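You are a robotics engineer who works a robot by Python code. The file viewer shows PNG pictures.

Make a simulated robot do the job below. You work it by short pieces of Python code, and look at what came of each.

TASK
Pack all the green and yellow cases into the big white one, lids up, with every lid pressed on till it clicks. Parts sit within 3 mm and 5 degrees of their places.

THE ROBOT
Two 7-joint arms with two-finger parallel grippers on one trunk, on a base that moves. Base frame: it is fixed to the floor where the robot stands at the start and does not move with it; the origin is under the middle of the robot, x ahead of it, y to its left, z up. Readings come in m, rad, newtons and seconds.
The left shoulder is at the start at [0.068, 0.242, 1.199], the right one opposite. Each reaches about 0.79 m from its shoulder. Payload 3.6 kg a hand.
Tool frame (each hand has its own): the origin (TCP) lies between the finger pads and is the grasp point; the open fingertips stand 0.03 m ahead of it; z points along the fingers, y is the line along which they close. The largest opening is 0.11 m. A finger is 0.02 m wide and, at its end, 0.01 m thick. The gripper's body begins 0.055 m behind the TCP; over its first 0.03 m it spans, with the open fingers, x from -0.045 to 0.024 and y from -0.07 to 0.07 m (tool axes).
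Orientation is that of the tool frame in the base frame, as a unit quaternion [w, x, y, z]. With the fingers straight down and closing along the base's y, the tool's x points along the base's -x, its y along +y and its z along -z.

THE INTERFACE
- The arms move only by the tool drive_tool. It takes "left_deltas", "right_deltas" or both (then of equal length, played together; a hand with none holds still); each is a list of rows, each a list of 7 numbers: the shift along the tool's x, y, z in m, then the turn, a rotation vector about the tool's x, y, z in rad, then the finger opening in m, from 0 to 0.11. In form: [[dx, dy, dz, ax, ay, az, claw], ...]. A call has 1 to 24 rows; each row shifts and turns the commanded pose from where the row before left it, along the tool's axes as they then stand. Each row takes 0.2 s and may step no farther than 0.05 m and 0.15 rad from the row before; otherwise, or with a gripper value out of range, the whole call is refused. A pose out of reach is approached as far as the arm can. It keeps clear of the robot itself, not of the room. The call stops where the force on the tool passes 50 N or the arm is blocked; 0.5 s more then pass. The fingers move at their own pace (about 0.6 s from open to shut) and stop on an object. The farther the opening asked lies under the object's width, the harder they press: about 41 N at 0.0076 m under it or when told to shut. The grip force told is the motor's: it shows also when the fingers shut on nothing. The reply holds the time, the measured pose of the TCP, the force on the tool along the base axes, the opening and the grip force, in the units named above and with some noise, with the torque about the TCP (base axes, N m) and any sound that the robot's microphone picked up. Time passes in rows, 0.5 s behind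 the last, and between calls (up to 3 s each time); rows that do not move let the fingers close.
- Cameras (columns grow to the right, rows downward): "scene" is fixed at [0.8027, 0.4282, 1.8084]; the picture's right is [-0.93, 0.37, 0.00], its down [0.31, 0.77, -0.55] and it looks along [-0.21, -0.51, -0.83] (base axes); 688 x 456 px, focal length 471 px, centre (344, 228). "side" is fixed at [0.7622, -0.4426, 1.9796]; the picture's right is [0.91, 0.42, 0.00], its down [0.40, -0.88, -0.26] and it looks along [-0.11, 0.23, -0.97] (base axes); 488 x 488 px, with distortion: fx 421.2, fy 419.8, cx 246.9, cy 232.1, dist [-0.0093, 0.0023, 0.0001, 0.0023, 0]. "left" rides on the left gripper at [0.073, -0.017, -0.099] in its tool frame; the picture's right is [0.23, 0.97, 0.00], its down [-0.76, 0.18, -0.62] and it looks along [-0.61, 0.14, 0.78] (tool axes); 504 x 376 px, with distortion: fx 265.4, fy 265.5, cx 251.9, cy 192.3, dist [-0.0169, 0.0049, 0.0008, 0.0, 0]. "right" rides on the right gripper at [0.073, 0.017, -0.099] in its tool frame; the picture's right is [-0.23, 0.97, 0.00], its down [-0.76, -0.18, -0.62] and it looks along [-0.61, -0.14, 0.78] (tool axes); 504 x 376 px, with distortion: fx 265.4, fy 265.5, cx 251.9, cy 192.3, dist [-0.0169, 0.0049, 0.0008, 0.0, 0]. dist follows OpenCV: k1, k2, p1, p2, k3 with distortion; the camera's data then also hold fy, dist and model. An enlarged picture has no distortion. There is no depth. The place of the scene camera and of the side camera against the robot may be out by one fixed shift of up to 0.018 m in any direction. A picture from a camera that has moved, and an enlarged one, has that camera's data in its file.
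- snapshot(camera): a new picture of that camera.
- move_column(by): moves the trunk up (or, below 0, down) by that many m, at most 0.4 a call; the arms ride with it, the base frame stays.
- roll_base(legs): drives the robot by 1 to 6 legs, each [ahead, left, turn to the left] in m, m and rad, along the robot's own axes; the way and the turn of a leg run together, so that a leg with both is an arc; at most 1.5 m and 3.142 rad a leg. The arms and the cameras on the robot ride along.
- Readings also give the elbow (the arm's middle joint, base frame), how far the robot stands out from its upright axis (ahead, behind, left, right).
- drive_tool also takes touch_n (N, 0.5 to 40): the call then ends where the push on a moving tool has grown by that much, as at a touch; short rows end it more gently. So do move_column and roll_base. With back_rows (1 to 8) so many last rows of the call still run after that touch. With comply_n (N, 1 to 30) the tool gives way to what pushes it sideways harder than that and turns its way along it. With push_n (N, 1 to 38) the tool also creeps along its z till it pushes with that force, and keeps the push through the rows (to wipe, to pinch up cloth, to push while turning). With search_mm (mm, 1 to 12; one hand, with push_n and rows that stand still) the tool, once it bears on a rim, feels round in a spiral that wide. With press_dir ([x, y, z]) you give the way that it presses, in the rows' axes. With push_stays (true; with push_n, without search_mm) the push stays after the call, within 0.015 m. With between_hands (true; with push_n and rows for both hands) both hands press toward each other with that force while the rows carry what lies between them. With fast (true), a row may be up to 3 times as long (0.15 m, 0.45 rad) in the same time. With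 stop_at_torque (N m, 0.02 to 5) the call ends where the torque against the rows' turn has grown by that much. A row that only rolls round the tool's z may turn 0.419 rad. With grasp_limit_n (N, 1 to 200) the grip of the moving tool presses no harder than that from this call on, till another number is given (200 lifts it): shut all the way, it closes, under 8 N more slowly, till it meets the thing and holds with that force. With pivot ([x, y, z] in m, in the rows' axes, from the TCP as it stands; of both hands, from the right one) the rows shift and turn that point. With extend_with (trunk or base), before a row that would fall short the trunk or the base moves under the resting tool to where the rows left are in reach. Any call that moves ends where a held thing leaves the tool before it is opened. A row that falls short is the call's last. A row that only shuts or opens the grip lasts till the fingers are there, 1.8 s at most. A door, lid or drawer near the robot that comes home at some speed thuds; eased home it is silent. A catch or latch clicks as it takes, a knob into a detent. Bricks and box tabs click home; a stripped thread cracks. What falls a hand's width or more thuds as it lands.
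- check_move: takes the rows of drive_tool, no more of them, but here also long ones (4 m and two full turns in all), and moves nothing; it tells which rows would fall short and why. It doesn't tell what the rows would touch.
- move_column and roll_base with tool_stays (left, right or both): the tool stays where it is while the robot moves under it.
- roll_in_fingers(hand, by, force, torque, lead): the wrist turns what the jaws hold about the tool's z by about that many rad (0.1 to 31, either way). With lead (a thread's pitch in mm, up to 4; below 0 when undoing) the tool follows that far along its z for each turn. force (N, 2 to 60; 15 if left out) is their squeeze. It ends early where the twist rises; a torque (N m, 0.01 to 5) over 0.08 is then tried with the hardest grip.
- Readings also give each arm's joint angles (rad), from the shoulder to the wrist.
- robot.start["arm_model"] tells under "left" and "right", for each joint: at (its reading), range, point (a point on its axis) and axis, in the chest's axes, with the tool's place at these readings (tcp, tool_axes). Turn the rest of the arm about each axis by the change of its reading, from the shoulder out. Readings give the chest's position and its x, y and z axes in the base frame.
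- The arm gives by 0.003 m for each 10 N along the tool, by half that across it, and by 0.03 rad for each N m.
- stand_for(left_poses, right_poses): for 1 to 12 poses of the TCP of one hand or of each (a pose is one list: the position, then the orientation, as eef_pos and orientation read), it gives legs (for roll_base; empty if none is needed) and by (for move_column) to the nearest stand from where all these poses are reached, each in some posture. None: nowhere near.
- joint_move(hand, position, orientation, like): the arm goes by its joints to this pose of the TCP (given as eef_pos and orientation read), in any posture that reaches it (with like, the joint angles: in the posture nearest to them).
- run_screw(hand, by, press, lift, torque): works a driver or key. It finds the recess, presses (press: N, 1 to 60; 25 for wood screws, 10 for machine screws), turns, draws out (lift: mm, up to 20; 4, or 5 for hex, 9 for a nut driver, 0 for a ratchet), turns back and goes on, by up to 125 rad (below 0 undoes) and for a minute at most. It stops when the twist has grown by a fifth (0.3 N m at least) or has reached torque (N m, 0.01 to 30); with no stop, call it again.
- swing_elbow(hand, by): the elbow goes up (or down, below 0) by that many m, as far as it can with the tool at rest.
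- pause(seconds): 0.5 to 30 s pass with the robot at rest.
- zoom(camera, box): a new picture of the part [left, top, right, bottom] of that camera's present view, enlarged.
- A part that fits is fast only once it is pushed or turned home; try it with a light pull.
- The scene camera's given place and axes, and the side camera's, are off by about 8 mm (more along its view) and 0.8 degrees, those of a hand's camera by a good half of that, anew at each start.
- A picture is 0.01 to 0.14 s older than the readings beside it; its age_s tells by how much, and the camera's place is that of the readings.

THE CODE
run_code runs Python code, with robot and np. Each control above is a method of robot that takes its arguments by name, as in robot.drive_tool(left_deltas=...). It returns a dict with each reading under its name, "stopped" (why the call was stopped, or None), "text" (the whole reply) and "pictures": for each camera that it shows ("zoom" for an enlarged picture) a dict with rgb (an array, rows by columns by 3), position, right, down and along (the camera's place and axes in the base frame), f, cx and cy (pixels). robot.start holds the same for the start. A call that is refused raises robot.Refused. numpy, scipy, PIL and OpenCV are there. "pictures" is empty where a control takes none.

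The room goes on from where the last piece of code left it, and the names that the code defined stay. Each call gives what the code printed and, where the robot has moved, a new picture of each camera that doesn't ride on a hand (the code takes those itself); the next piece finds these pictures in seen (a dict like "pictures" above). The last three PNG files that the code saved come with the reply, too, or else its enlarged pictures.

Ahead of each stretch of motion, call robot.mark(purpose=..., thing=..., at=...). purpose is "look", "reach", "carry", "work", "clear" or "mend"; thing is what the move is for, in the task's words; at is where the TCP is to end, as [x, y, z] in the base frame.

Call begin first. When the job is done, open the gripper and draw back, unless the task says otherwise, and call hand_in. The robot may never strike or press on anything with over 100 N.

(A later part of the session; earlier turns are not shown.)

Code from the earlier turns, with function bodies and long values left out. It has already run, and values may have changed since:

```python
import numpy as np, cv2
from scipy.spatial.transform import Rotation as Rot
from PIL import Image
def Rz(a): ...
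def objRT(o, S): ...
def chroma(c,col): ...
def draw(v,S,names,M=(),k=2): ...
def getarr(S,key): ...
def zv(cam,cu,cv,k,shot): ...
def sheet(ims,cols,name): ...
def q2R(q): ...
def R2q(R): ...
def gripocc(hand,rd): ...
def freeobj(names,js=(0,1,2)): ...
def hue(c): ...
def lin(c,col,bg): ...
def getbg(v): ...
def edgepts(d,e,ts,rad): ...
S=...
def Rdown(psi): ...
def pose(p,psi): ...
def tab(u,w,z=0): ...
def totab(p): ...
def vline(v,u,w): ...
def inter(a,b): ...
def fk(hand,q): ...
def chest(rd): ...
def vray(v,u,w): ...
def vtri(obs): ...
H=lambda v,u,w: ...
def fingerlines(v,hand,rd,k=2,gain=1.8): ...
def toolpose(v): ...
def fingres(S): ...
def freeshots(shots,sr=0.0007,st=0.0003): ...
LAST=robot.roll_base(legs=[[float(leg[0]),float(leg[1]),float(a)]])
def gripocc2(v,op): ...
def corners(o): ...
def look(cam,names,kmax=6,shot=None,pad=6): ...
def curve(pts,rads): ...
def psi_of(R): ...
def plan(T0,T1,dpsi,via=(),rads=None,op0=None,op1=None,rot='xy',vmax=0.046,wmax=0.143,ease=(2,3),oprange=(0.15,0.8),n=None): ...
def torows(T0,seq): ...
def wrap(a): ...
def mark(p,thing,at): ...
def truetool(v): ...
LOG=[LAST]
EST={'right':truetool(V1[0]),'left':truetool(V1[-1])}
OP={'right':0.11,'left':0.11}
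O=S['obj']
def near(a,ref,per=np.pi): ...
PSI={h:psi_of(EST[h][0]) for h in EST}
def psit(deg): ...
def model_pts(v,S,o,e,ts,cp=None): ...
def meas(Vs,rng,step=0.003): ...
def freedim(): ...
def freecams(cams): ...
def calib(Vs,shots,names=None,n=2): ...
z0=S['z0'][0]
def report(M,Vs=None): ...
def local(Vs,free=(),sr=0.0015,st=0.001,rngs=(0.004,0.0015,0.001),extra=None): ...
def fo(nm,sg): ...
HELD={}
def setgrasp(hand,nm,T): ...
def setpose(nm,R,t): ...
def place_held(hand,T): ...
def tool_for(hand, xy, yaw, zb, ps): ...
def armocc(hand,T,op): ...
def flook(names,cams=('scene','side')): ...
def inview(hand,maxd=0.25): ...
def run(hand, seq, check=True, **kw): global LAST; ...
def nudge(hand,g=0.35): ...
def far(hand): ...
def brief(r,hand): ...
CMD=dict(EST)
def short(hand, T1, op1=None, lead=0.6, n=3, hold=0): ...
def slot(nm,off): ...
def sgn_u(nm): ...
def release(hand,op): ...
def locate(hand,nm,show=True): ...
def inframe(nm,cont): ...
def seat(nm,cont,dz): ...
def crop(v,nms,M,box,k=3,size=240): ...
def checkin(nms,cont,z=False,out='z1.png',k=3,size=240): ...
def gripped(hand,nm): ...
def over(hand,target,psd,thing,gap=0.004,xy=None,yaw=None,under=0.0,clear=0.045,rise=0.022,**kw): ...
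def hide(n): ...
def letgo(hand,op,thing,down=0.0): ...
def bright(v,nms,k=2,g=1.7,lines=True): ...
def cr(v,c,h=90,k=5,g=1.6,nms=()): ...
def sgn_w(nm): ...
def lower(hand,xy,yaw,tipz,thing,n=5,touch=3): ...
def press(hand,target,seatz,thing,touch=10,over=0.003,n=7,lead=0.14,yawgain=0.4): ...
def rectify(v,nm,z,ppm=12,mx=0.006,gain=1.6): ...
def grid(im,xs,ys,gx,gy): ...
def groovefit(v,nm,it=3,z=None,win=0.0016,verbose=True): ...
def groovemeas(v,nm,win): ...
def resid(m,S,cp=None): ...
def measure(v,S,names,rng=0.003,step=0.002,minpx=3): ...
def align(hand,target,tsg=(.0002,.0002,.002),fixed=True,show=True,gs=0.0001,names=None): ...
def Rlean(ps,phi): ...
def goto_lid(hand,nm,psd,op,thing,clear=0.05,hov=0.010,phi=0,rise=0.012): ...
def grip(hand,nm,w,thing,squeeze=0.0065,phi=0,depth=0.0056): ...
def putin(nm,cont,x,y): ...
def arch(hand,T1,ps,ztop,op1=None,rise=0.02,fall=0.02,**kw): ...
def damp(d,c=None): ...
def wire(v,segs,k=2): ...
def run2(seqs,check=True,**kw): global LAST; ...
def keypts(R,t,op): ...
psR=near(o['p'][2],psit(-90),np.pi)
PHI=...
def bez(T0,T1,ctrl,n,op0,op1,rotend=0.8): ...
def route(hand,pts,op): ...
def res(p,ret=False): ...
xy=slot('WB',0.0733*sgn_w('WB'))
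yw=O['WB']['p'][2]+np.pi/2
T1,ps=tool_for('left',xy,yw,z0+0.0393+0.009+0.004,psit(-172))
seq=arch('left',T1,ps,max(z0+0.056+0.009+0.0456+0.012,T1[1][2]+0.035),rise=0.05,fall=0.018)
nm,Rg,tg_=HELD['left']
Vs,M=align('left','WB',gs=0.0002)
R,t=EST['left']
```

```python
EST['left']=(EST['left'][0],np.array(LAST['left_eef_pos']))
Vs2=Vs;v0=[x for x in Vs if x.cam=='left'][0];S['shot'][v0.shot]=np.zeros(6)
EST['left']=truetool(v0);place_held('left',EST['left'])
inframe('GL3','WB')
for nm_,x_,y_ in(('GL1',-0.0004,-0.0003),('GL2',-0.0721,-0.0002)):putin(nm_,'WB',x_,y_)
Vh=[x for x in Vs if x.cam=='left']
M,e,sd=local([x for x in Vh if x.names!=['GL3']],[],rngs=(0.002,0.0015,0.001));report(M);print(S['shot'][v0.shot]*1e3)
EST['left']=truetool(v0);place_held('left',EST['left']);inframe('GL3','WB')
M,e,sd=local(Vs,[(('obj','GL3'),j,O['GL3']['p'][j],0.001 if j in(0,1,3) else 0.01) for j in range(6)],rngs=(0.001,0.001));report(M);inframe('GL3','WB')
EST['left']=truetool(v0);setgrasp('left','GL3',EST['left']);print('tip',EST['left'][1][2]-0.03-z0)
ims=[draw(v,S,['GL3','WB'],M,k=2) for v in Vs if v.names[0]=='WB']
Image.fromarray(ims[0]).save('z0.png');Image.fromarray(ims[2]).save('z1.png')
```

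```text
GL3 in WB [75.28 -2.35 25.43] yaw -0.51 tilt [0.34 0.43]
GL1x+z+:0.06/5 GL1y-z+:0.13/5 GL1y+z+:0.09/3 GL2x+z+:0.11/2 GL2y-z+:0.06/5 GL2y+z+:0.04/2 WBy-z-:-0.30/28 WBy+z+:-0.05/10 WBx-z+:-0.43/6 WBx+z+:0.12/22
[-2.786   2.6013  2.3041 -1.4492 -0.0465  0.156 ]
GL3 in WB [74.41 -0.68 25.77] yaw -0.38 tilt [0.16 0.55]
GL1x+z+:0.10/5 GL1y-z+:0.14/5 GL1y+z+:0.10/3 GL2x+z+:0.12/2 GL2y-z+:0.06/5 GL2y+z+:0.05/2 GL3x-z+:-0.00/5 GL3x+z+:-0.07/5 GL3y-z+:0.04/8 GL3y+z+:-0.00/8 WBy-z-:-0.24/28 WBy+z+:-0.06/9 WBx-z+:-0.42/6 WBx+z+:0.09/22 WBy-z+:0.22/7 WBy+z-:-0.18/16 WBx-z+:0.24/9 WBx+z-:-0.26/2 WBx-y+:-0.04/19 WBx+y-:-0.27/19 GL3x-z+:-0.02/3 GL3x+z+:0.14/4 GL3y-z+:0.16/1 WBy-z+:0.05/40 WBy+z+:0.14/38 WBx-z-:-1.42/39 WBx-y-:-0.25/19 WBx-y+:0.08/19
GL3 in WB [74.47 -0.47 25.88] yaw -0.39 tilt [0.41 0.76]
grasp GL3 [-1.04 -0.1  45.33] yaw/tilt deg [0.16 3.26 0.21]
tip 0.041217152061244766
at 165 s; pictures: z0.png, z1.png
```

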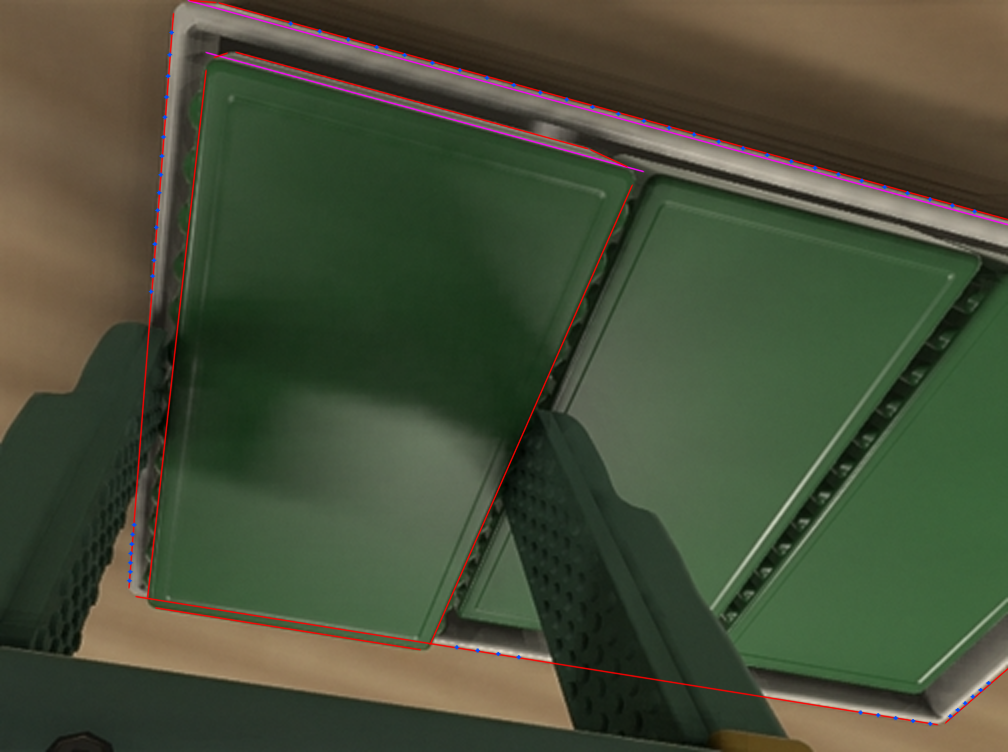

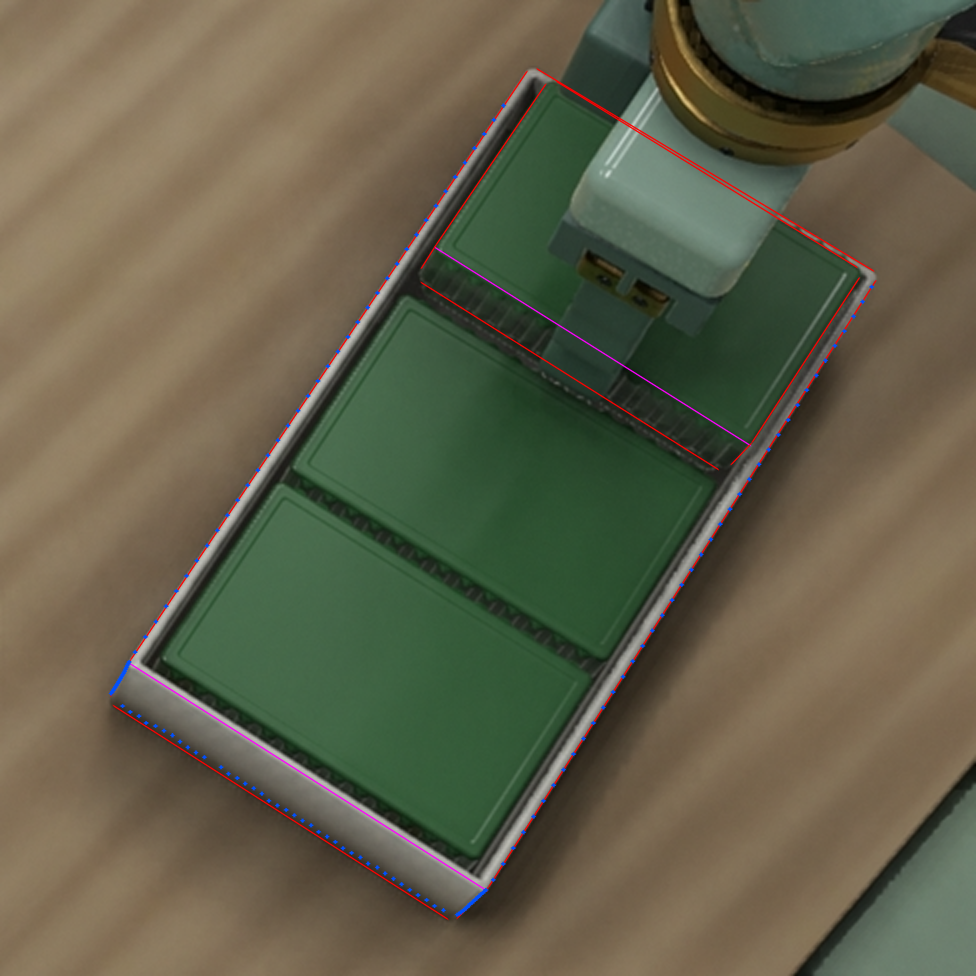

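```python
R,t=EST['left'];dWB=np.r_[np.cos(O['WB']['p'][2]),np.sin(O['WB']['p'][2]),0]*sgn_w('WB')
t1=t-dWB*0.0007-[0,0,0.0012]
mark('clear','green case',t1);r=run('left',[(R,t1,OP['left']),(R,t1,OP['left']),(R,t1,0.076)]);HELD.pop('left',None)
seat('GL3','WB',0.0118);putin('GL3','WB',0.0738,-0.0005)
Vh=look('left',inview('left'));Va=Vh+flook(['WB','GL1','GL2','GL3'])
local([x for x in Vh if x.names!=['GL3']],[],rngs=(0.002,0.0015))
M,e,sd=local(Va,fo('WB',(.0003,.0003,.003))+fo('GL1',(.001,.001,.02))+fo('GL2',(.001,.001,.02))+fo('GL3',(.002,.002,.03,.002)),rngs=(0.0015,0.001));report(M)
for n_ in('GL1','GL2','GL3'):inframe(n_,'WB')
EST['left']=truetool(Vh[0])
ims=[draw(v,S,['WB','GL1','GL2','GL3'],M,k=2) for v in Va if v.names[0]=='WB']
Image.fromarray(ims[0]).save('z0.png');Image.fromarray(ims[2]).save('z1.png')
```

```text
t 166.2 left pos [0.8904, 0.112, 0.9413] read-est mm [ 0.3 -0.3  0.3] deg [ 0.11 -0.14  0.01] F [0.3, -0.35, -0.15] T [0.01, 0.0, -0.04] open 0.0756 grip 0.0
   q [1.115, 0.522, -0.96, 1.7, 1.939, -2.386, -1.164] elbow(tab) [0.627 0.586 1.054] chest [0.4053, 0.0959, 1.2012] stopped None
GL1x-z+:-0.46/1 GL1x+z+:0.04/5 GL1y-z+:0.06/5 GL1y+z+:-0.05/3 GL2x+z+:0.06/1 GL2y-z+:-0.00/4 GL2y+z+:-0.01/2 GL3x-z+:-0.08/5 GL3x+z+:0.03/5 GL3y-z+:-0.03/8 GL3y+z+:0.03/8 WBy-z-:-0.19/28 WBy+z+:-0.04/22 WBx-z+:-0.18/6 WBx+z+:-0.11/26 WBy-z+:0.08/2 WBy+z-:-0.24/16 WBx-z+:0.07/10 WBx-y+:-0.13/19 WBx+y-:-0.12/19 GL2y+z+:0.23/2 GL2x+y+:-0.74/7 GL2x+z+:-0.07/5 GL2y+z+:0.14/1 WBy-z+:0.06/40 WBy+z+:0.06/38 WBx-z-:-1.58/40 WBx-y-:-0.19/18 WBx-y+:-0.06/19 GL1x-z+:0.33/33 GL1x+z+:-0.26/33 GL1x-y-:-0.40/6 GL1x+y-:-0.93/7 GL1x-z+:-0.09/5 GL1x+z+:0.08/5 GL1y-z+:0.06/8 GL1y+z+:-0.05/4 GL2x-z+:-0.25/33 GL2x+z+:0.27/32 GL2x-y+:-0.92/7 GL2x+y+:-0.63/8 GL2x-z+:-0.02/5 GL2x+z+:0.07/5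 GL2y-z+:-0.01/8 GL2y+z+:-0.05/8 GL3y+z+:0.50/2 GL3x-z+:0.27/31 GL3x+z+:-0.23/33 GL3x-y-:-0.56/10 GL3x+y-:-0.88/8 GL3x-z+:-0.04/4 GL3x+z+:0.05/5 GL3y-z+:0.12/2 GL3y+z+:0.04/1
GL1 in WB [-0.86 -0.42 11.8 ] yaw 0.42 tilt [0. 0.]
GL2 in WB [-72.46  -0.15  11.83] yaw -0.16 tilt [0. 0.]
GL3 in WB [73.09 -0.3  12.07] yaw -0.22 tilt [0. 0.]
at 166 s; pictures: scene, side, z0.png, z1.png
```

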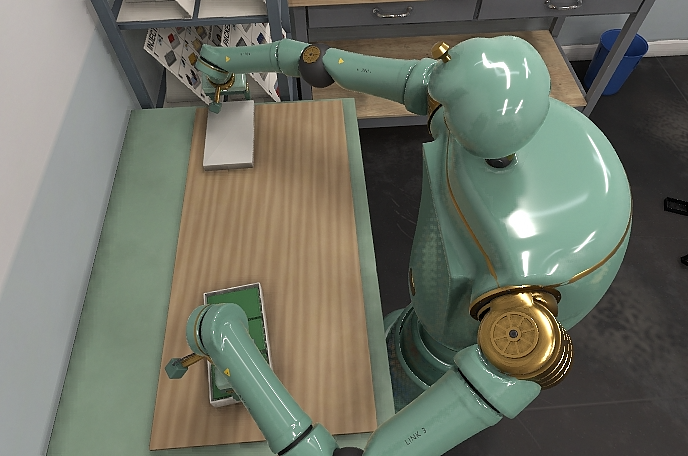

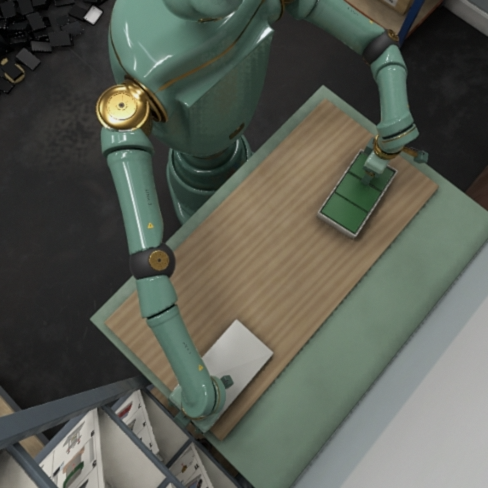

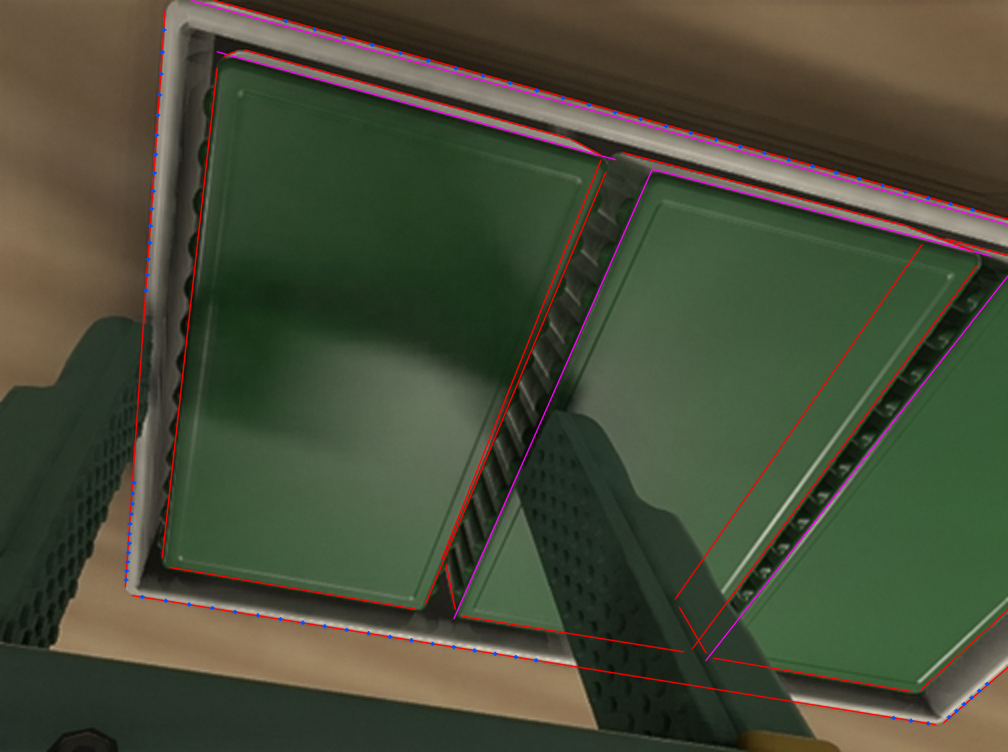

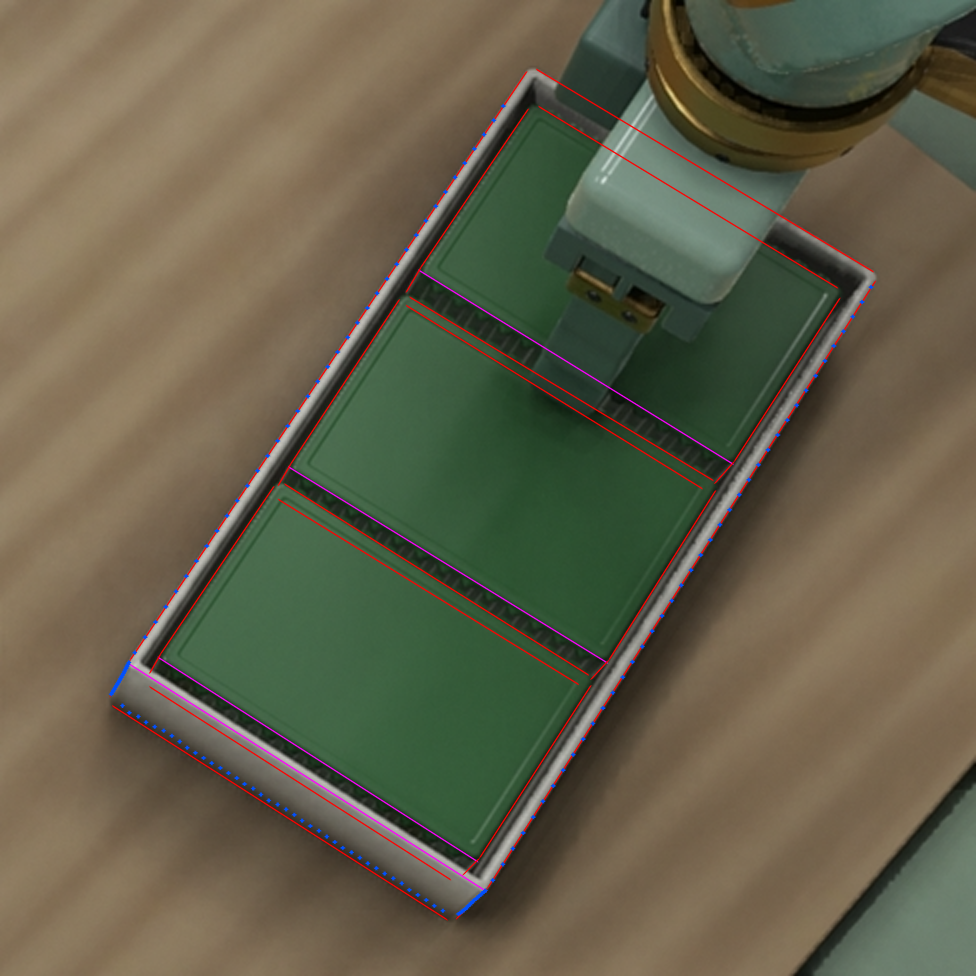

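```python
Vw=flook(['WL']);p_old=O['WL']['p'].copy();M,e,sd=local(Vw,fo('WL',(.001,.001,.005)),rngs=(0.002,0.001));print('WL moved',(O['WL']['p']-p_old)*1e3);O['WL']['p'][:]=p_old
far('left');far('right');print(EST['right'][1],LAST['right_eef_pos'],EST['left'][1],LAST['left_eef_pos'])
a0=near(O['WL']['p'][2],psit(90),np.pi);a1=near(O['WB']['p'][2],psit(98),np.pi);c0=O['WL']['p'][:2].copy();Ltot=0.293
def lidat(s):
    ss=np.linspace(0,max(s,0),60);a=a0+(a1-a0)*ss/Ltot
    c=c0+np.array([np.trapezoid(np.cos(a),ss),np.trapezoid(np.sin(a),ss)]) if s>0 else c0+s*np.array([np.cos(a0),np.sin(a0)])
    return c,a[-1]
def pusher(s):
    c,a=lidat(s);f=max(s,0)/Ltot;ph=PHI*(1-f);zt=0.010-0.0035*f
    Rr=Rlean(near(a,psR,np.pi),ph);d_=np.array([np.cos(a),np.sin(a),0])
    tip=np.r_[c,z0+zt]-d_*(0.117+0.01/np.cos(ph)+(0.0235-zt)*np.tan(abs(ph)))
    return Rr,tip-Rr[:,2]*0.03,0.08
st=np.array([4,7,12,17,22,25,25,25,25,25,25,25,22,17,12,7,4],float);ss=-0.006+np.cumsum(st)/st.sum()*(Ltot+0.006)
seqR=[pusher(s_) for s_ in ss]
cE,aE=lidat(Ltot);dE=np.array([np.cos(aE),np.sin(aE),0]);print('lid end pose',totab(cE),np.degrees(aE)+17.6)
psL=near(aE,psit(-82),np.pi);TL=(Rdown(psL),np.r_[cE,z0+0.0065+0.03]+dE*(0.117+0.01+0.005))
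seqL=arch('left',TL,psL,z0+0.03+0.08,op1=0.08,rise=0.016,fall=0.045)
for Rr,tt,op in seqL:
    K=keypts(Rr,tt,op);print('L',np.round(totab(tt),3),'tipz',round(K[:4,2].min()-z0,3),'maxw',K[:4,1].max().round(3),round(np.degrees(psi_of(Rr))+17.6))
for Rr,tt,op in seqR:
    K=keypts(Rr,tt,op);print('R',np.round(totab(tt),3),'tipz',round(K[:4,2].min()-z0,4),'minw',K[:,1].min().round(3))
n=max(len(seqL),len(seqR));pad=lambda s:list(s)+[s[-1]]*(n-len(s))
print(len(seqL),len(seqR),robot.check_move(left_deltas=torows(EST['left'],pad(seqL)),right_deltas=torows(EST['right'],pad(seqR)))['text'])
print(np.round(torows(EST['right'],seqR)[:3],4))
```

```text
WL moved [-0.0477 -0.1028  0.7774  0.      0.      0.    ]
[ 0.7082 -0.6604  0.9082] [0.7087, -0.6601, 0.9058] [0.8896 0.1113 0.9422] [0.8904, 0.112, 0.9413]
lid end pose [0.8526 0.0043 0.    ] 97.82459259160734
L [0.814 0.375 0.957] tipz 0.055 maxw 0.424 188
L [0.815 0.364 0.973] tipz 0.071 maxw 0.413 192
L [0.817 0.344 0.978] tipz 0.077 maxw 0.393 -161
L [0.819 0.324 0.98 ] tipz 0.079 maxw 0.374 -153
L [0.82  0.305 0.981] tipz 0.08 maxw 0.352 -146
L [0.822 0.285 0.981] tipz 0.08 maxw 0.329 -138
L [0.824 0.265 0.981] tipz 0.08 maxw 0.306 -131
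L [0.825 0.245 0.981] tipz 0.08 maxw 0.281 -123
L [0.827 0.225 0.981] tipz 0.08 maxw 0.256 -116
L [0.829 0.205 0.981] tipz 0.08 maxw 0.231 -108
L [0.83  0.185 0.98 ] tipz 0.079 maxw 0.205 -101
L [0.832 0.166 0.978] tipz 0.077 maxw 0.179 -94
L [0.834 0.146 0.97 ] tipz 0.069 maxw 0.159 -86
L [0.835 0.135 0.948] tipz 0.047 maxw 0.152 -82
L [0.835 0.135 0.926] tipz 0.025 maxw 0.152 -82
L [0.835 0.135 0.915] tipz 0.014 maxw 0.152 -82
L [0.835 0.135 0.911] tipz 0.01 maxw 0.152 -82
L [0.835 0.135 0.907] tipz 0.006 maxw 0.152 -82
R [ 0.875 -0.411  0.908] tipz 0.0058 minw -0.433
R [ 0.875 -0.404  0.908] tipz 0.0058 minw -0.426
R [ 0.875 -0.393  0.908] tipz 0.0058 minw -0.414
R [ 0.876 -0.376  0.908] tipz 0.0058 minw -0.398
R [ 0.877 -0.354  0.908] tipz 0.0059 minw -0.38
R [ 0.877 -0.33   0.909] tipz 0.0059 minw -0.358
R [ 0.877 -0.305  0.909] tipz 0.006 minw -0.337
R [ 0.877 -0.28   0.909] tipz 0.006 minw -0.315
R [ 0.877 -0.256  0.908] tipz 0.0061 minw -0.294
R [ 0.876 -0.231  0.908] tipz 0.0062 minw -0.275
R [ 0.875 -0.207  0.908] tipz 0.0062 minw -0.256
R [ 0.874 -0.182  0.908] tipz 0.0063 minw -0.237
R [ 0.873 -0.161  0.908] tipz 0.0064 minw -0.221
R [ 0.872 -0.144  0.908] tipz 0.0064 minw -0.208
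R [ 0.871 -0.132  0.908] tipz 0.0065 minw -0.199
R [ 0.87  -0.125  0.908] tipz 0.0065 minw -0.193
R [ 0.87  -0.121  0.907] tipz 0.0065 minw -0.19
18 17 every row is in reach
[[ 0.0036 -0.     -0.0017  0.      0.      0.      0.08  ]
 [ 0.0063  0.0003 -0.003  -0.0009  0.0074 -0.002   0.08  ]
 [ 0.0107  0.0006 -0.005  -0.0021  0.0179 -0.0048  0.08  ]]
at 166 s; pictures: scene, side, 1089_zoom.png, 1091_zoom.png
```

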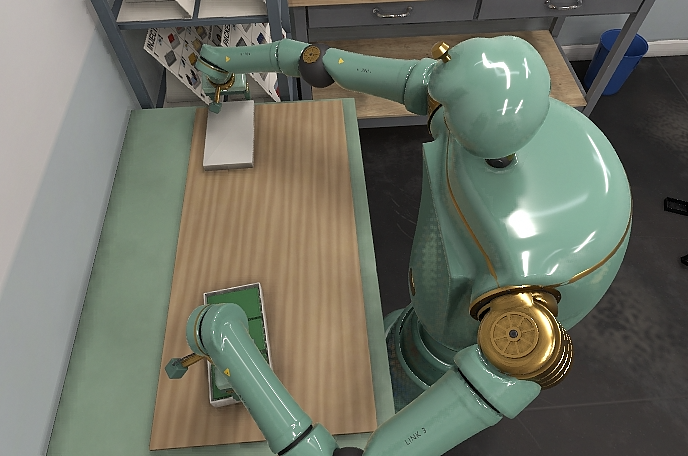

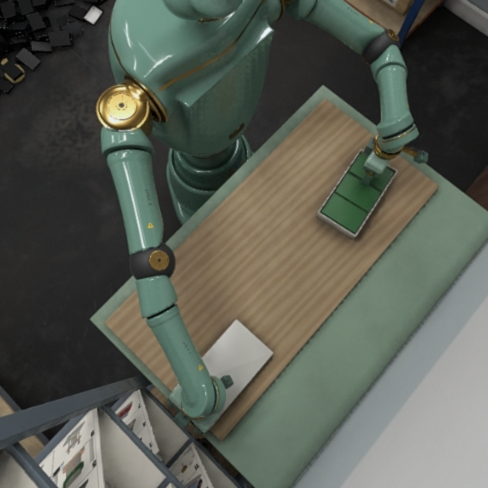

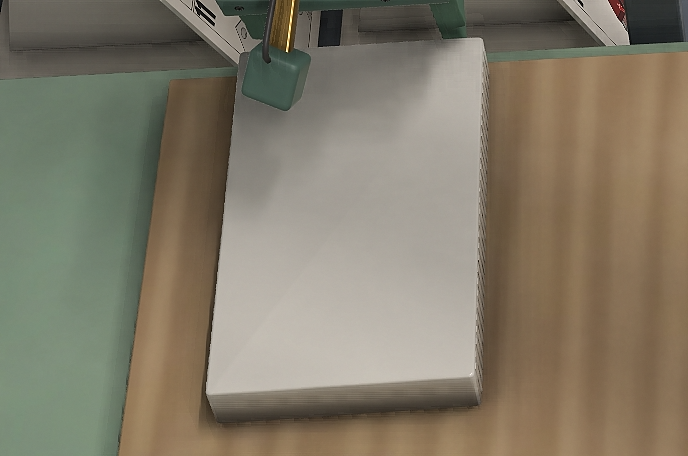

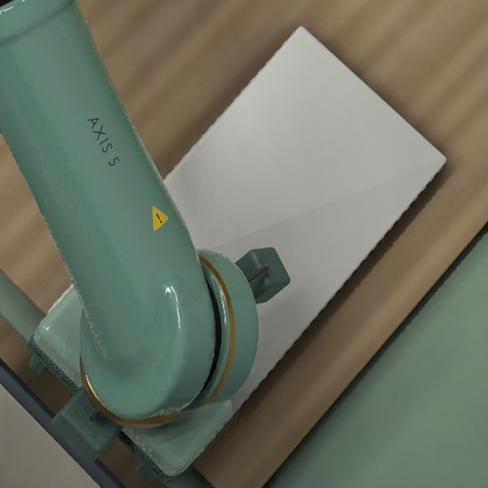

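```python
seqR2=[(Rr,tt+[0,0,0.001+0.002*(1-max(s_,0)/Ltot)],op) for (Rr,tt,op),s_ in zip(seqR,ss)]
seqR2=[(EST['right'][0],EST['right'][1]+[0,0,0.002],0.08)]+seqR2
mark('work','white lid',seqR2[-1][1])
r=run2({'left':seqL,'right':seqR2});PSI['left']=psL;PSI['right']=near(aE,psR,np.pi)
brief(r,'left');brief(r,'right')
O['WL']['p'][:3]=[cE[0],cE[1],aE]
Vw=flook(['WL'])
for i,v in enumerate(Vw):Image.fromarray(draw(v,S,['WL'],k=2)).save('z%d.png'%i)
sheet([np.asarray(robot.snapshot(camera=h)['pictures'][h]['rgb']).astype(np.uint8) for h in('left','right')],2,'z2.png')
```

```text
t 170.2 left pos [0.8359, -0.1251, 0.9075] read-est mm [-0.5 -1.5  0. ] deg [ 0.26  0.22 -0.2 ] F [0.0, -0.3, 0.5] T [-0.05, 0.0, 0.03] open 0.0804 grip 0.0
   q [1.377, -0.175, -1.347, 0.887, 1.772, -1.927, 0.23] elbow(tab) [0.662 0.369 1.11 ] chest [0.4032, 0.0971, 1.2024] stopped None
t 170.2 right pos [0.7926, -0.3781, 0.905] read-est mm [ 0.2  0.7 -3.5] deg [ 0.09  0.07 -0.04] F [-0.7, -0.8, 0.6] T [0.01, -0.04, -0.04] open 0.08 grip 0.1
   q [1.66, 0.756, -1.848, 1.272, -1.95, 1.508, -1.649] elbow(tab) [ 0.613 -0.227  1.181] chest [0.4032, 0.0971, 1.2024] stopped None
at 170 s; pictures: scene, side, z0.png, z1.png, z2.png
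```

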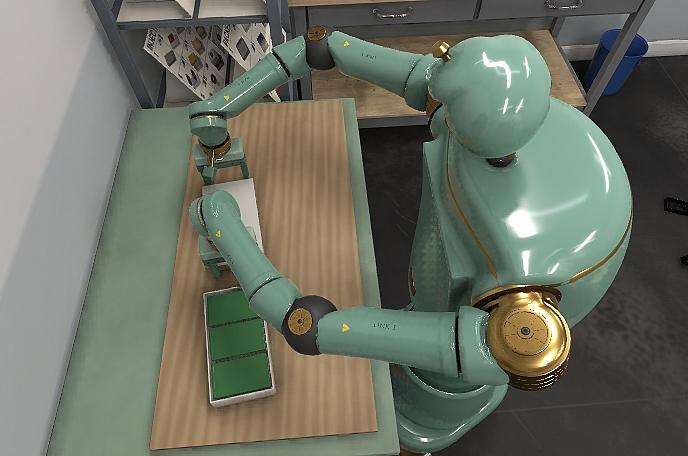

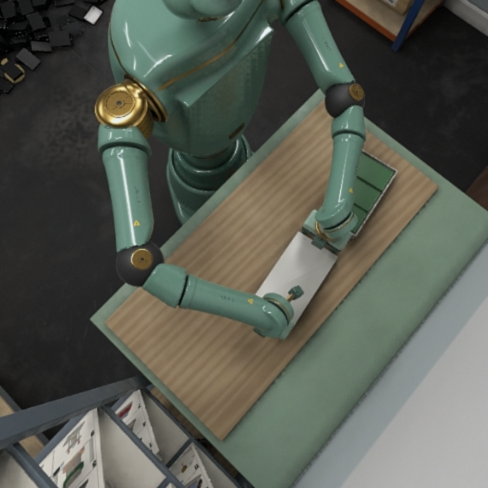

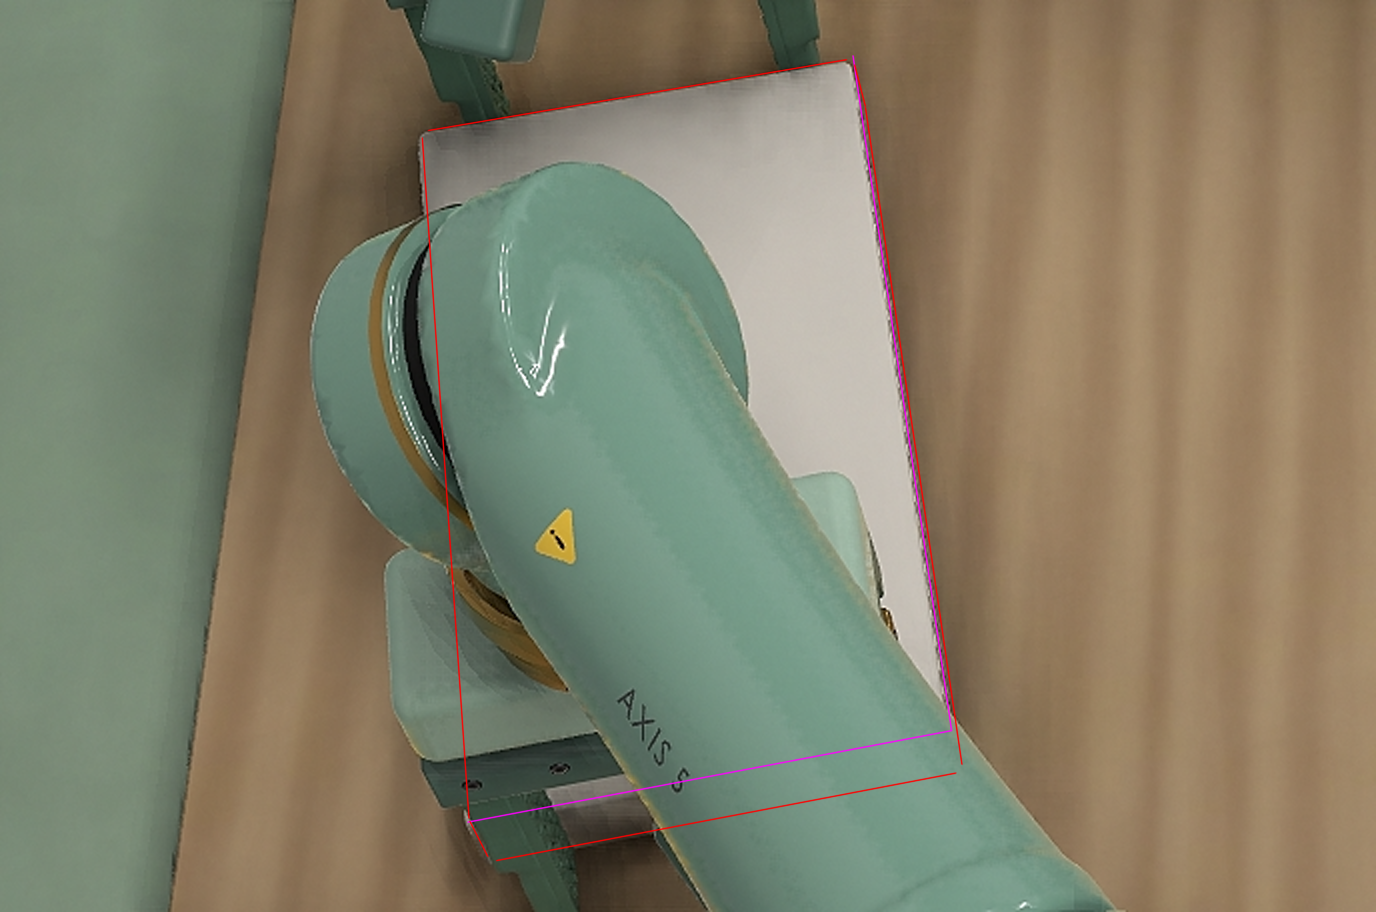

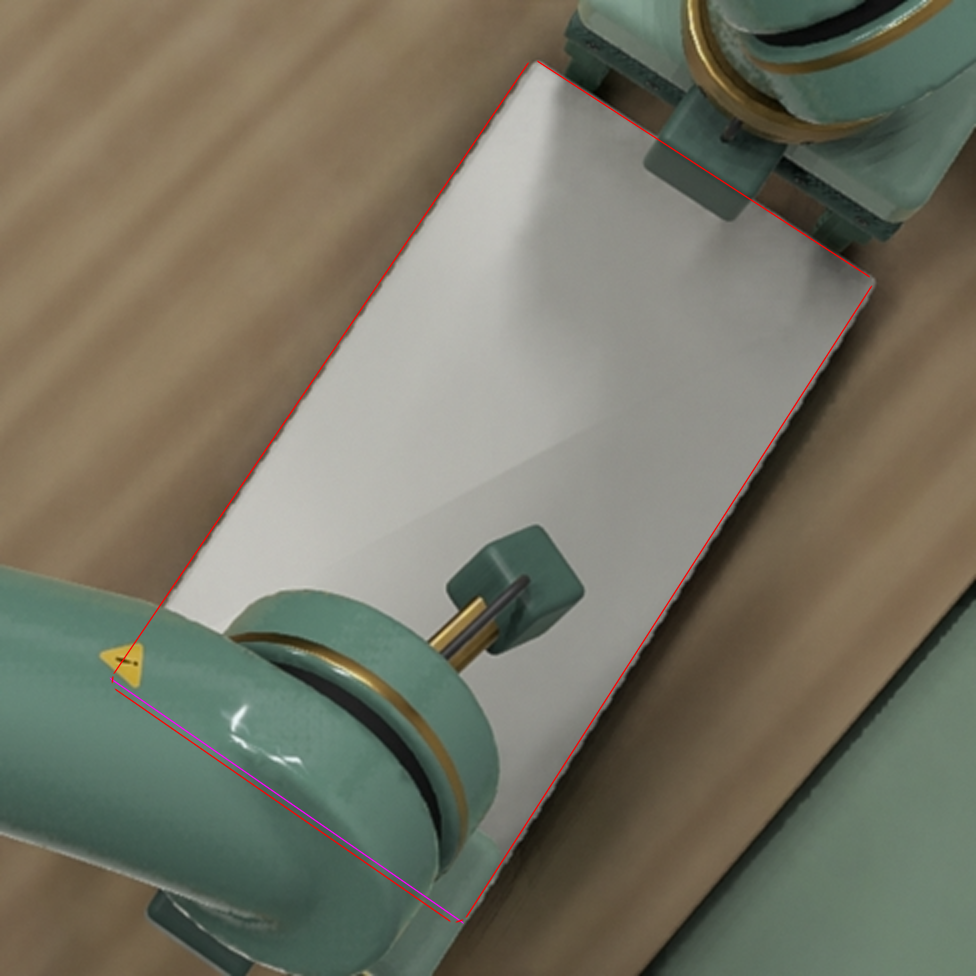

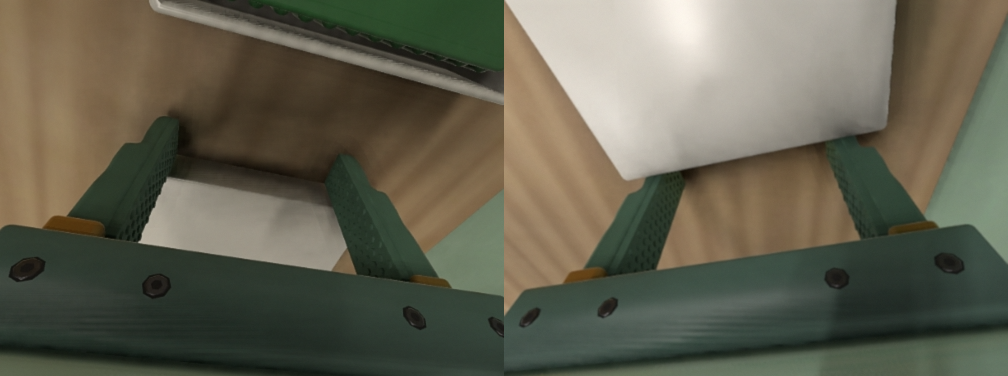

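```python
Vw=flook(['WL']);M,e,sd=local(Vw,fo('WL',(.002,.002,.01)),rngs=(0.003,0.0015,0.001));report(M)
print('WL',totab(O['WL']['p'][:2]),np.degrees(O['WL']['p'][2])+17.6)
def readT(h):
    q=LAST[h+'_orientation'];return Rot.from_quat([q[1],q[2],q[3],q[0]]).as_matrix(),np.array(LAST[h+'_eef_pos'])
Rw,tw=objRT(O['WL'],S)
for h in('left','right'):print(h,(Rw.T@(readT(h)[1]-tw)*1e3).round(1))
mid=tw+[0,0,0.012];PIV=(readT('right')[0].T@(mid-readT('right')[1])).tolist();print(PIV)
still=[[0,0,0,0,0,0,0.08]]*5
mark('reach','white lid',readT('right')[1])
r=robot.drive_tool(left_deltas=still,right_deltas=still,between_hands=True,push_n=18,pivot=PIV);LAST=r;LOG.append(r)
print(r['text'])
for h in('left','right'):print(h,(Rw.T@(readT(h)[1]-tw)*1e3).round(1))
```

```text
WLy+z-:-0.33/14 WLx-z+:-0.07/8 WLx-y+:0.09/11 WLy-z+:0.09/27 WLy+z+:0.17/27 WLx+z+:-0.06/14
WL [0.8537 0.0051 0.    ] 97.87380777353548
left [129.8   1.3  36.5]
right [-126.9    1.2   34. ]
[0.1268627531203912, 0.0010710347460137703, 0.02219133152678587]
t: 171.4
left_eef_pos: [0.8378, -0.1276, 0.9082]
left_orientation: [-0.008, 0.767, 0.642, 0.006]
left_contact_force: [3.6, 17.6, 4.5]
left_mean force: [1.54, 15.83, 3.33]
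left_wrist_torque: [0.24, 0.12, -0.24]
left_opening: 0.0805
left_finger_force: 0.3
left_joint angles: [1.384, -0.202, -1.346, 0.838, 1.768, -1.934, 0.206]
left_elbow: [0.7393, 0.1419, 1.1121]
right_eef_pos: [0.7933, -0.3769, 0.9072]
right_orientation: [0.003, 0.767, 0.642, -0.004]
right_contact_force: [-3.0, -18.1, 1.4]
right_mean force: [-1.65, -15.73, 0.19]
right_wrist_torque: [-0.21, 0.2, -0.03]
right_opening: 0.08
right_finger_force: 0.1
right_joint angles: [1.662, 0.75, -1.852, 1.276, -1.96, 1.511, -1.634]
right_elbow: [0.5165, -0.3988, 1.183]
left joints allow a turn about the tool's z of: [3.142, -2.793]
right joints allow a turn about the tool's z of: [5.061, -1.396]
trunk travel left (down, up): [-0.315, 0.448]
robot x, y, heading: [0.3589, 0.1126, -0.32]
stands out: [0.627, 0.318, 0.305, 0.505]
chest position: [0.4031, 0.0974, 1.2024]
chest axes: [[0.9395, -0.3152, -0.1343], [0.3181, 0.9481, 0.0001], [0.1273, -0.0428, 0.9909]]
left [127.6  -1.   37.2]
right [-125.6    0.8   36.2]
at 171 s; pictures: scene, side, 1104_zoom.png, 1106_zoom.png
```

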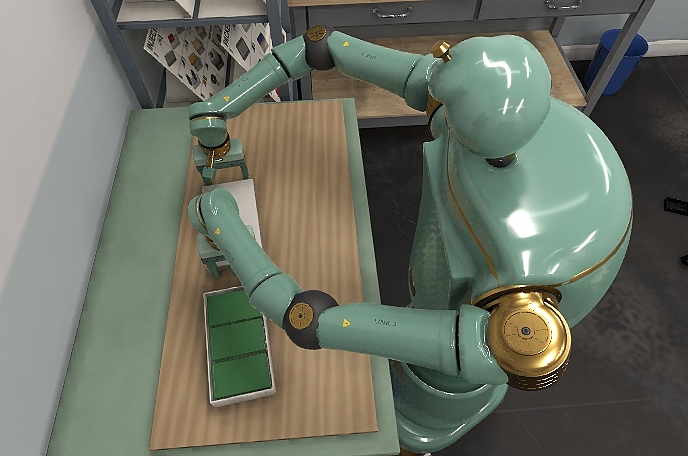

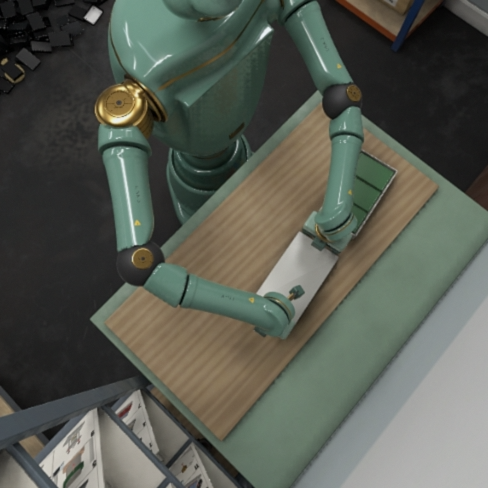

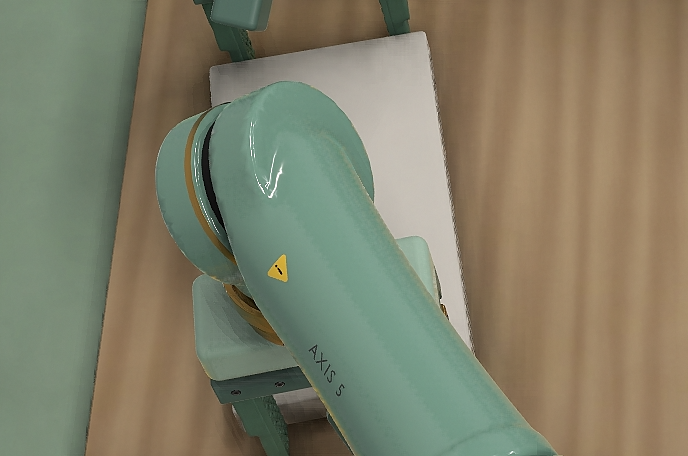

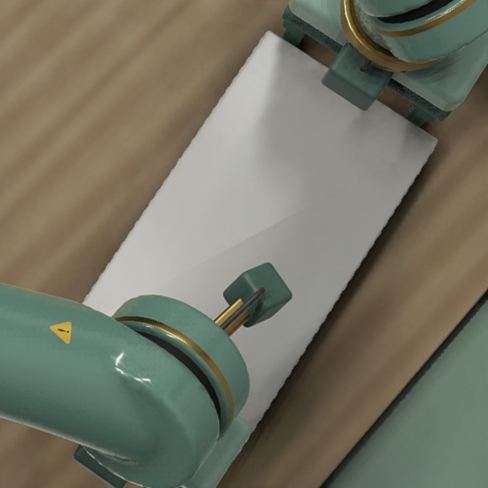

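```python
for h in('left','right'):EST[h]=readT(h)
Vw=flook(['WL','WB']);M,e,sd=local(Vw,fo('WL',(.002,.002,.01)),rngs=(0.002,0.001));report(M)
print('WL',totab(O['WL']['p'][:2]),np.degrees(O['WL']['p'][2])+17.6,'WB',totab(O['WB']['p'][:2]),np.degrees(O['WB']['p'][2])+17.6)
RC={h:CMD[h][0].copy() for h in('left','right')}
def rows2(dps,rvs=None,op=0.08):
    out={h:[] for h in RC};Rr=dict(RC)
    for i,dp in enumerate(dps):
        rv=np.zeros(3) if rvs is None else np.array(rvs[i])
        for h in RC:
            out[h].append([*map(float,Rr[h].T@dp),*map(float,Rr[h].T@rv),op]);Rr[h]=Rot.from_rotvec(rv).as_matrix()@Rr[h]
    return out,Rr
D=np.r_[O['WB']['p'][:2]-O['WL']['p'][:2],0];dyaw=wrap(2*(O['WB']['p'][2]-O['WL']['p'][2]))/2
fr=np.array([0,0,0,0.012,0.055,0.135,0.245,0.365,0.485,0.605,0.725,0.835,0.92,0.975,1,1,1])
zz=np.array([3,11,25,41,53,60,63,64,64,64,64,64,63,60,55,50,47])/1000
P=np.vstack([[0,0,0],fr[:,None]*D+zz[:,None]*[0,0,1]]);dps=np.diff(P,axis=0)
rvs=[[0,0,dyaw*x] for x in np.diff(np.r_[0,fr])]
rw,Rn=rows2(dps,rvs);print(np.round(rw['right'],4),np.degrees(dyaw))
print(robot.check_move(left_deltas=rw['left']+[[0,0,0.034,0,0,0,0.08]],right_deltas=rw['right']+[[0,0,0.034,0,0,0,0.08]])['text'])
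Rw,tw=objRT(O['WL'],S);PIV=(RC['right'].T@(tw+[0,0,0.012]-readT('right')[1])).tolist();print(PIV)
GW={h:(Rw.T@readT(h)[0],Rw.T@(readT(h)[1]-tw)) for h in RC}
```

```text
WLy+z-:-0.03/12 WLx-z+:-0.01/7 WLx-y+:-0.04/11 WBy-z+:0.04/40 WBy+z-:-0.28/16 WBx-z+:0.07/24 WBx+z-:0.05/40 WBx+y-:-0.08/19 WLy-z+:0.12/26 WLy+z+:0.12/28 WBy-z+:0.07/32 WBx+z+:0.05/34
WL [0.8547 0.0063 0.    ] 97.42023699079235 WB [0.8249 0.3032 0.    ] 97.82459259160734
[[ 0.      0.     -0.003   0.      0.      0.      0.08  ]
 [ 0.      0.     -0.008   0.      0.      0.      0.08  ]
 [ 0.      0.     -0.014   0.      0.      0.      0.08  ]
 [ 0.0036  0.0001 -0.016   0.      0.     -0.0001  0.08  ]
 [ 0.0128  0.0005 -0.012   0.      0.     -0.0003  0.08  ]
 [ 0.0239  0.0009 -0.007   0.      0.     -0.0006  0.08  ]
 [ 0.0328  0.0012 -0.003   0.      0.     -0.0008  0.08  ]
 [ 0.0358  0.0014 -0.001   0.      0.     -0.0008  0.08  ]
 [ 0.0358  0.0014 -0.      0.      0.     -0.0008  0.08  ]
 [ 0.0358  0.0014 -0.      0.      0.     -0.0008  0.08  ]
 [ 0.0358  0.0015 -0.      0.      0.     -0.0008  0.08  ]
 [ 0.0328  0.0014 -0.      0.      0.     -0.0008  0.08  ]
 [ 0.0253  0.0011  0.001   0.      0.     -0.0006  0.08  ]
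 [ 0.0164  0.0007  0.003   0.      0.     -0.0004  0.08  ]
 [ 0.0075  0.0003  0.005   0.      0.     -0.0002  0.08  ]
 [-0.     -0.      0.005   0.      0.      0.      0.08  ]
 [-0.     -0.      0.003   0.      0.      0.      0.08  ]] 0.4043556008149795
every row is in reach
[0.1266414470418845, 0.0018667607450631697, 0.024229520452429716]
at 171 s; pictures: scene, side, 1111_zoom.png, 1113_zoom.png, 1114_zoom.png
```

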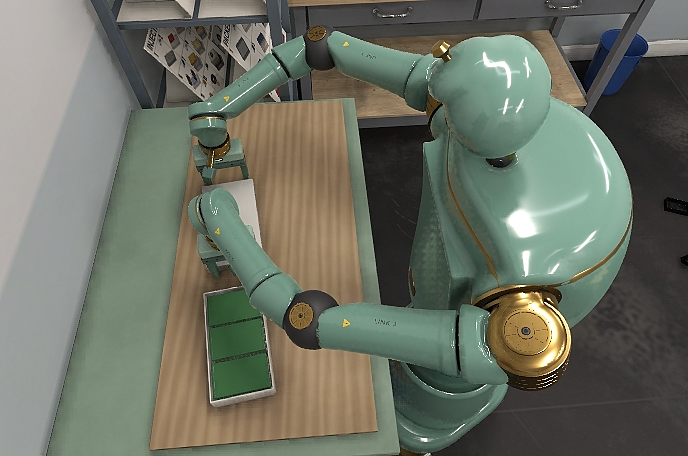

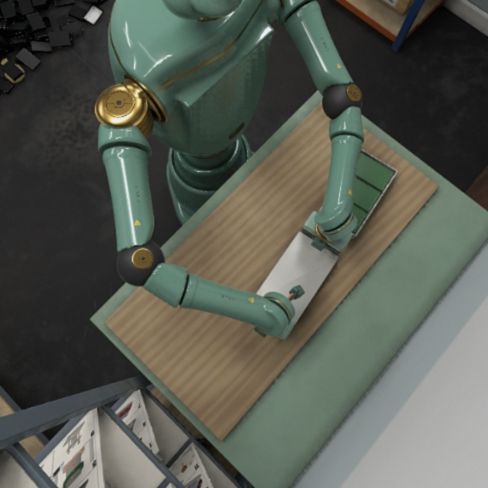

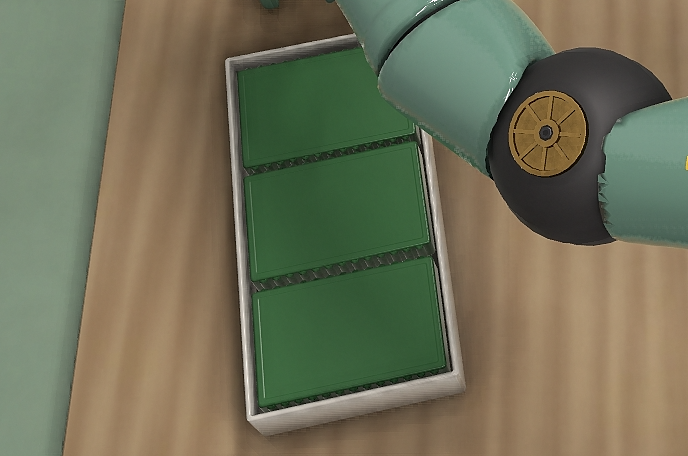

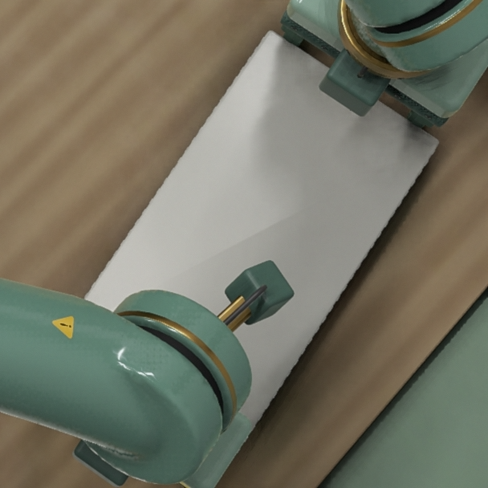

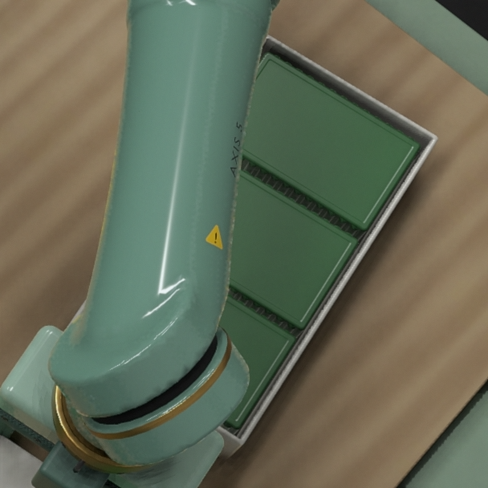

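```python
def drive2(dps,rvs=None,push=18,op=0.08,**kw):
    global LAST,RC
    rw,Rn=rows2(dps,rvs,op)
    r=robot.drive_tool(left_deltas=rw['left'],right_deltas=rw['right'],between_hands=True,push_n=push,pivot=PIV,**kw);LAST=r;LOG.append(r);RC=Rn
    for h in RC:
        EST[h]=readT(h);print(h,totab(EST[h][1]).round(4),'F',r[h+'_contact_force'],'T',r[h+'_wrist_torque'],'dR',np.degrees(Rot.from_matrix(EST[h][0]@RC[h].T).as_rotvec()).round(2))
    print('t',r['t'],'stopped',r['stopped'],[l for l in r['text'].split('\n') if 'heard' in l or 'short' in l]);return r
def wl_from_hands():
    a=EST['left'][1];b=EST['right'][1];ga=GW['left'][1];gb=GW['right'][1]
    yaw=np.arctan2(*(a-b)[[1,0]])-np.arctan2(*(ga-gb)[[1,0]]);pit=-((a-b)[2]-(ga-gb)[2])/0.254
    c=(a+b)/2-Rz(yaw)@((ga+gb)/2);O['WL']['p'][:]=[c[0],c[1],near(yaw,O['WL']['p'][2],np.pi),c[2]-z0,0,pit]
def wlfit(rngs=(0.003,0.0015,0.001),sg=(.002,.002,.01,.002,.01,.01),show=True,names=('WL',)):
    Vw=flook(list(names));M,e,sd=local(Vw,fo('WL',sg),rngs=rngs);report(M);print('sd',(sd*1e3).round(2))
    inframe('WL','WB')
    if show:
        for i,v in enumerate([x for x in Vw if x.names==['WL']]):Image.fromarray(draw(v,S,['WL','WB'],M,k=2)).save('z%d.png'%i)
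    return Vw,M
mark('carry','white lid',EST['right'][1]+D+[0,0,0.047])
r=drive2([[0,0,x] for x in(0.003,0.008,0.014,0.014,0.007)])
wl_from_hands();inframe('WL','WB');Vw,M=wlfit()
```

```text
left [0.8362 0.1339 0.952 ] F [1.8, 18.6, -0.2] T [0.26, -0.03, -0.29] dR [ 1.2  -0.18 -0.45]
right [ 0.8703 -0.1199  0.9517] F [-1.8, -17.0, -0.7] T [-0.25, 0.11, -0.04] dR [-0.59 -0.19 -0.53]
t 172.8 stopped None []
WL in WB [-297.24   11.19   44.15] yaw -0.22 tilt [0.   0.16]
WLy+z-:0.11/12 WLx-z+:0.00/7 WLx-y+:-0.01/11 WLy-z+:0.10/25 WLy+z+:0.05/25 WLx+z+:-0.01/2
sd [0.15 0.33 1.45 0.55 7.34 8.63]
WL in WB [-298.43   10.78   44.81] yaw -0.5 tilt [-0.23  0.11]
at 173 s; pictures: scene, side, z0.png, z1.png
```

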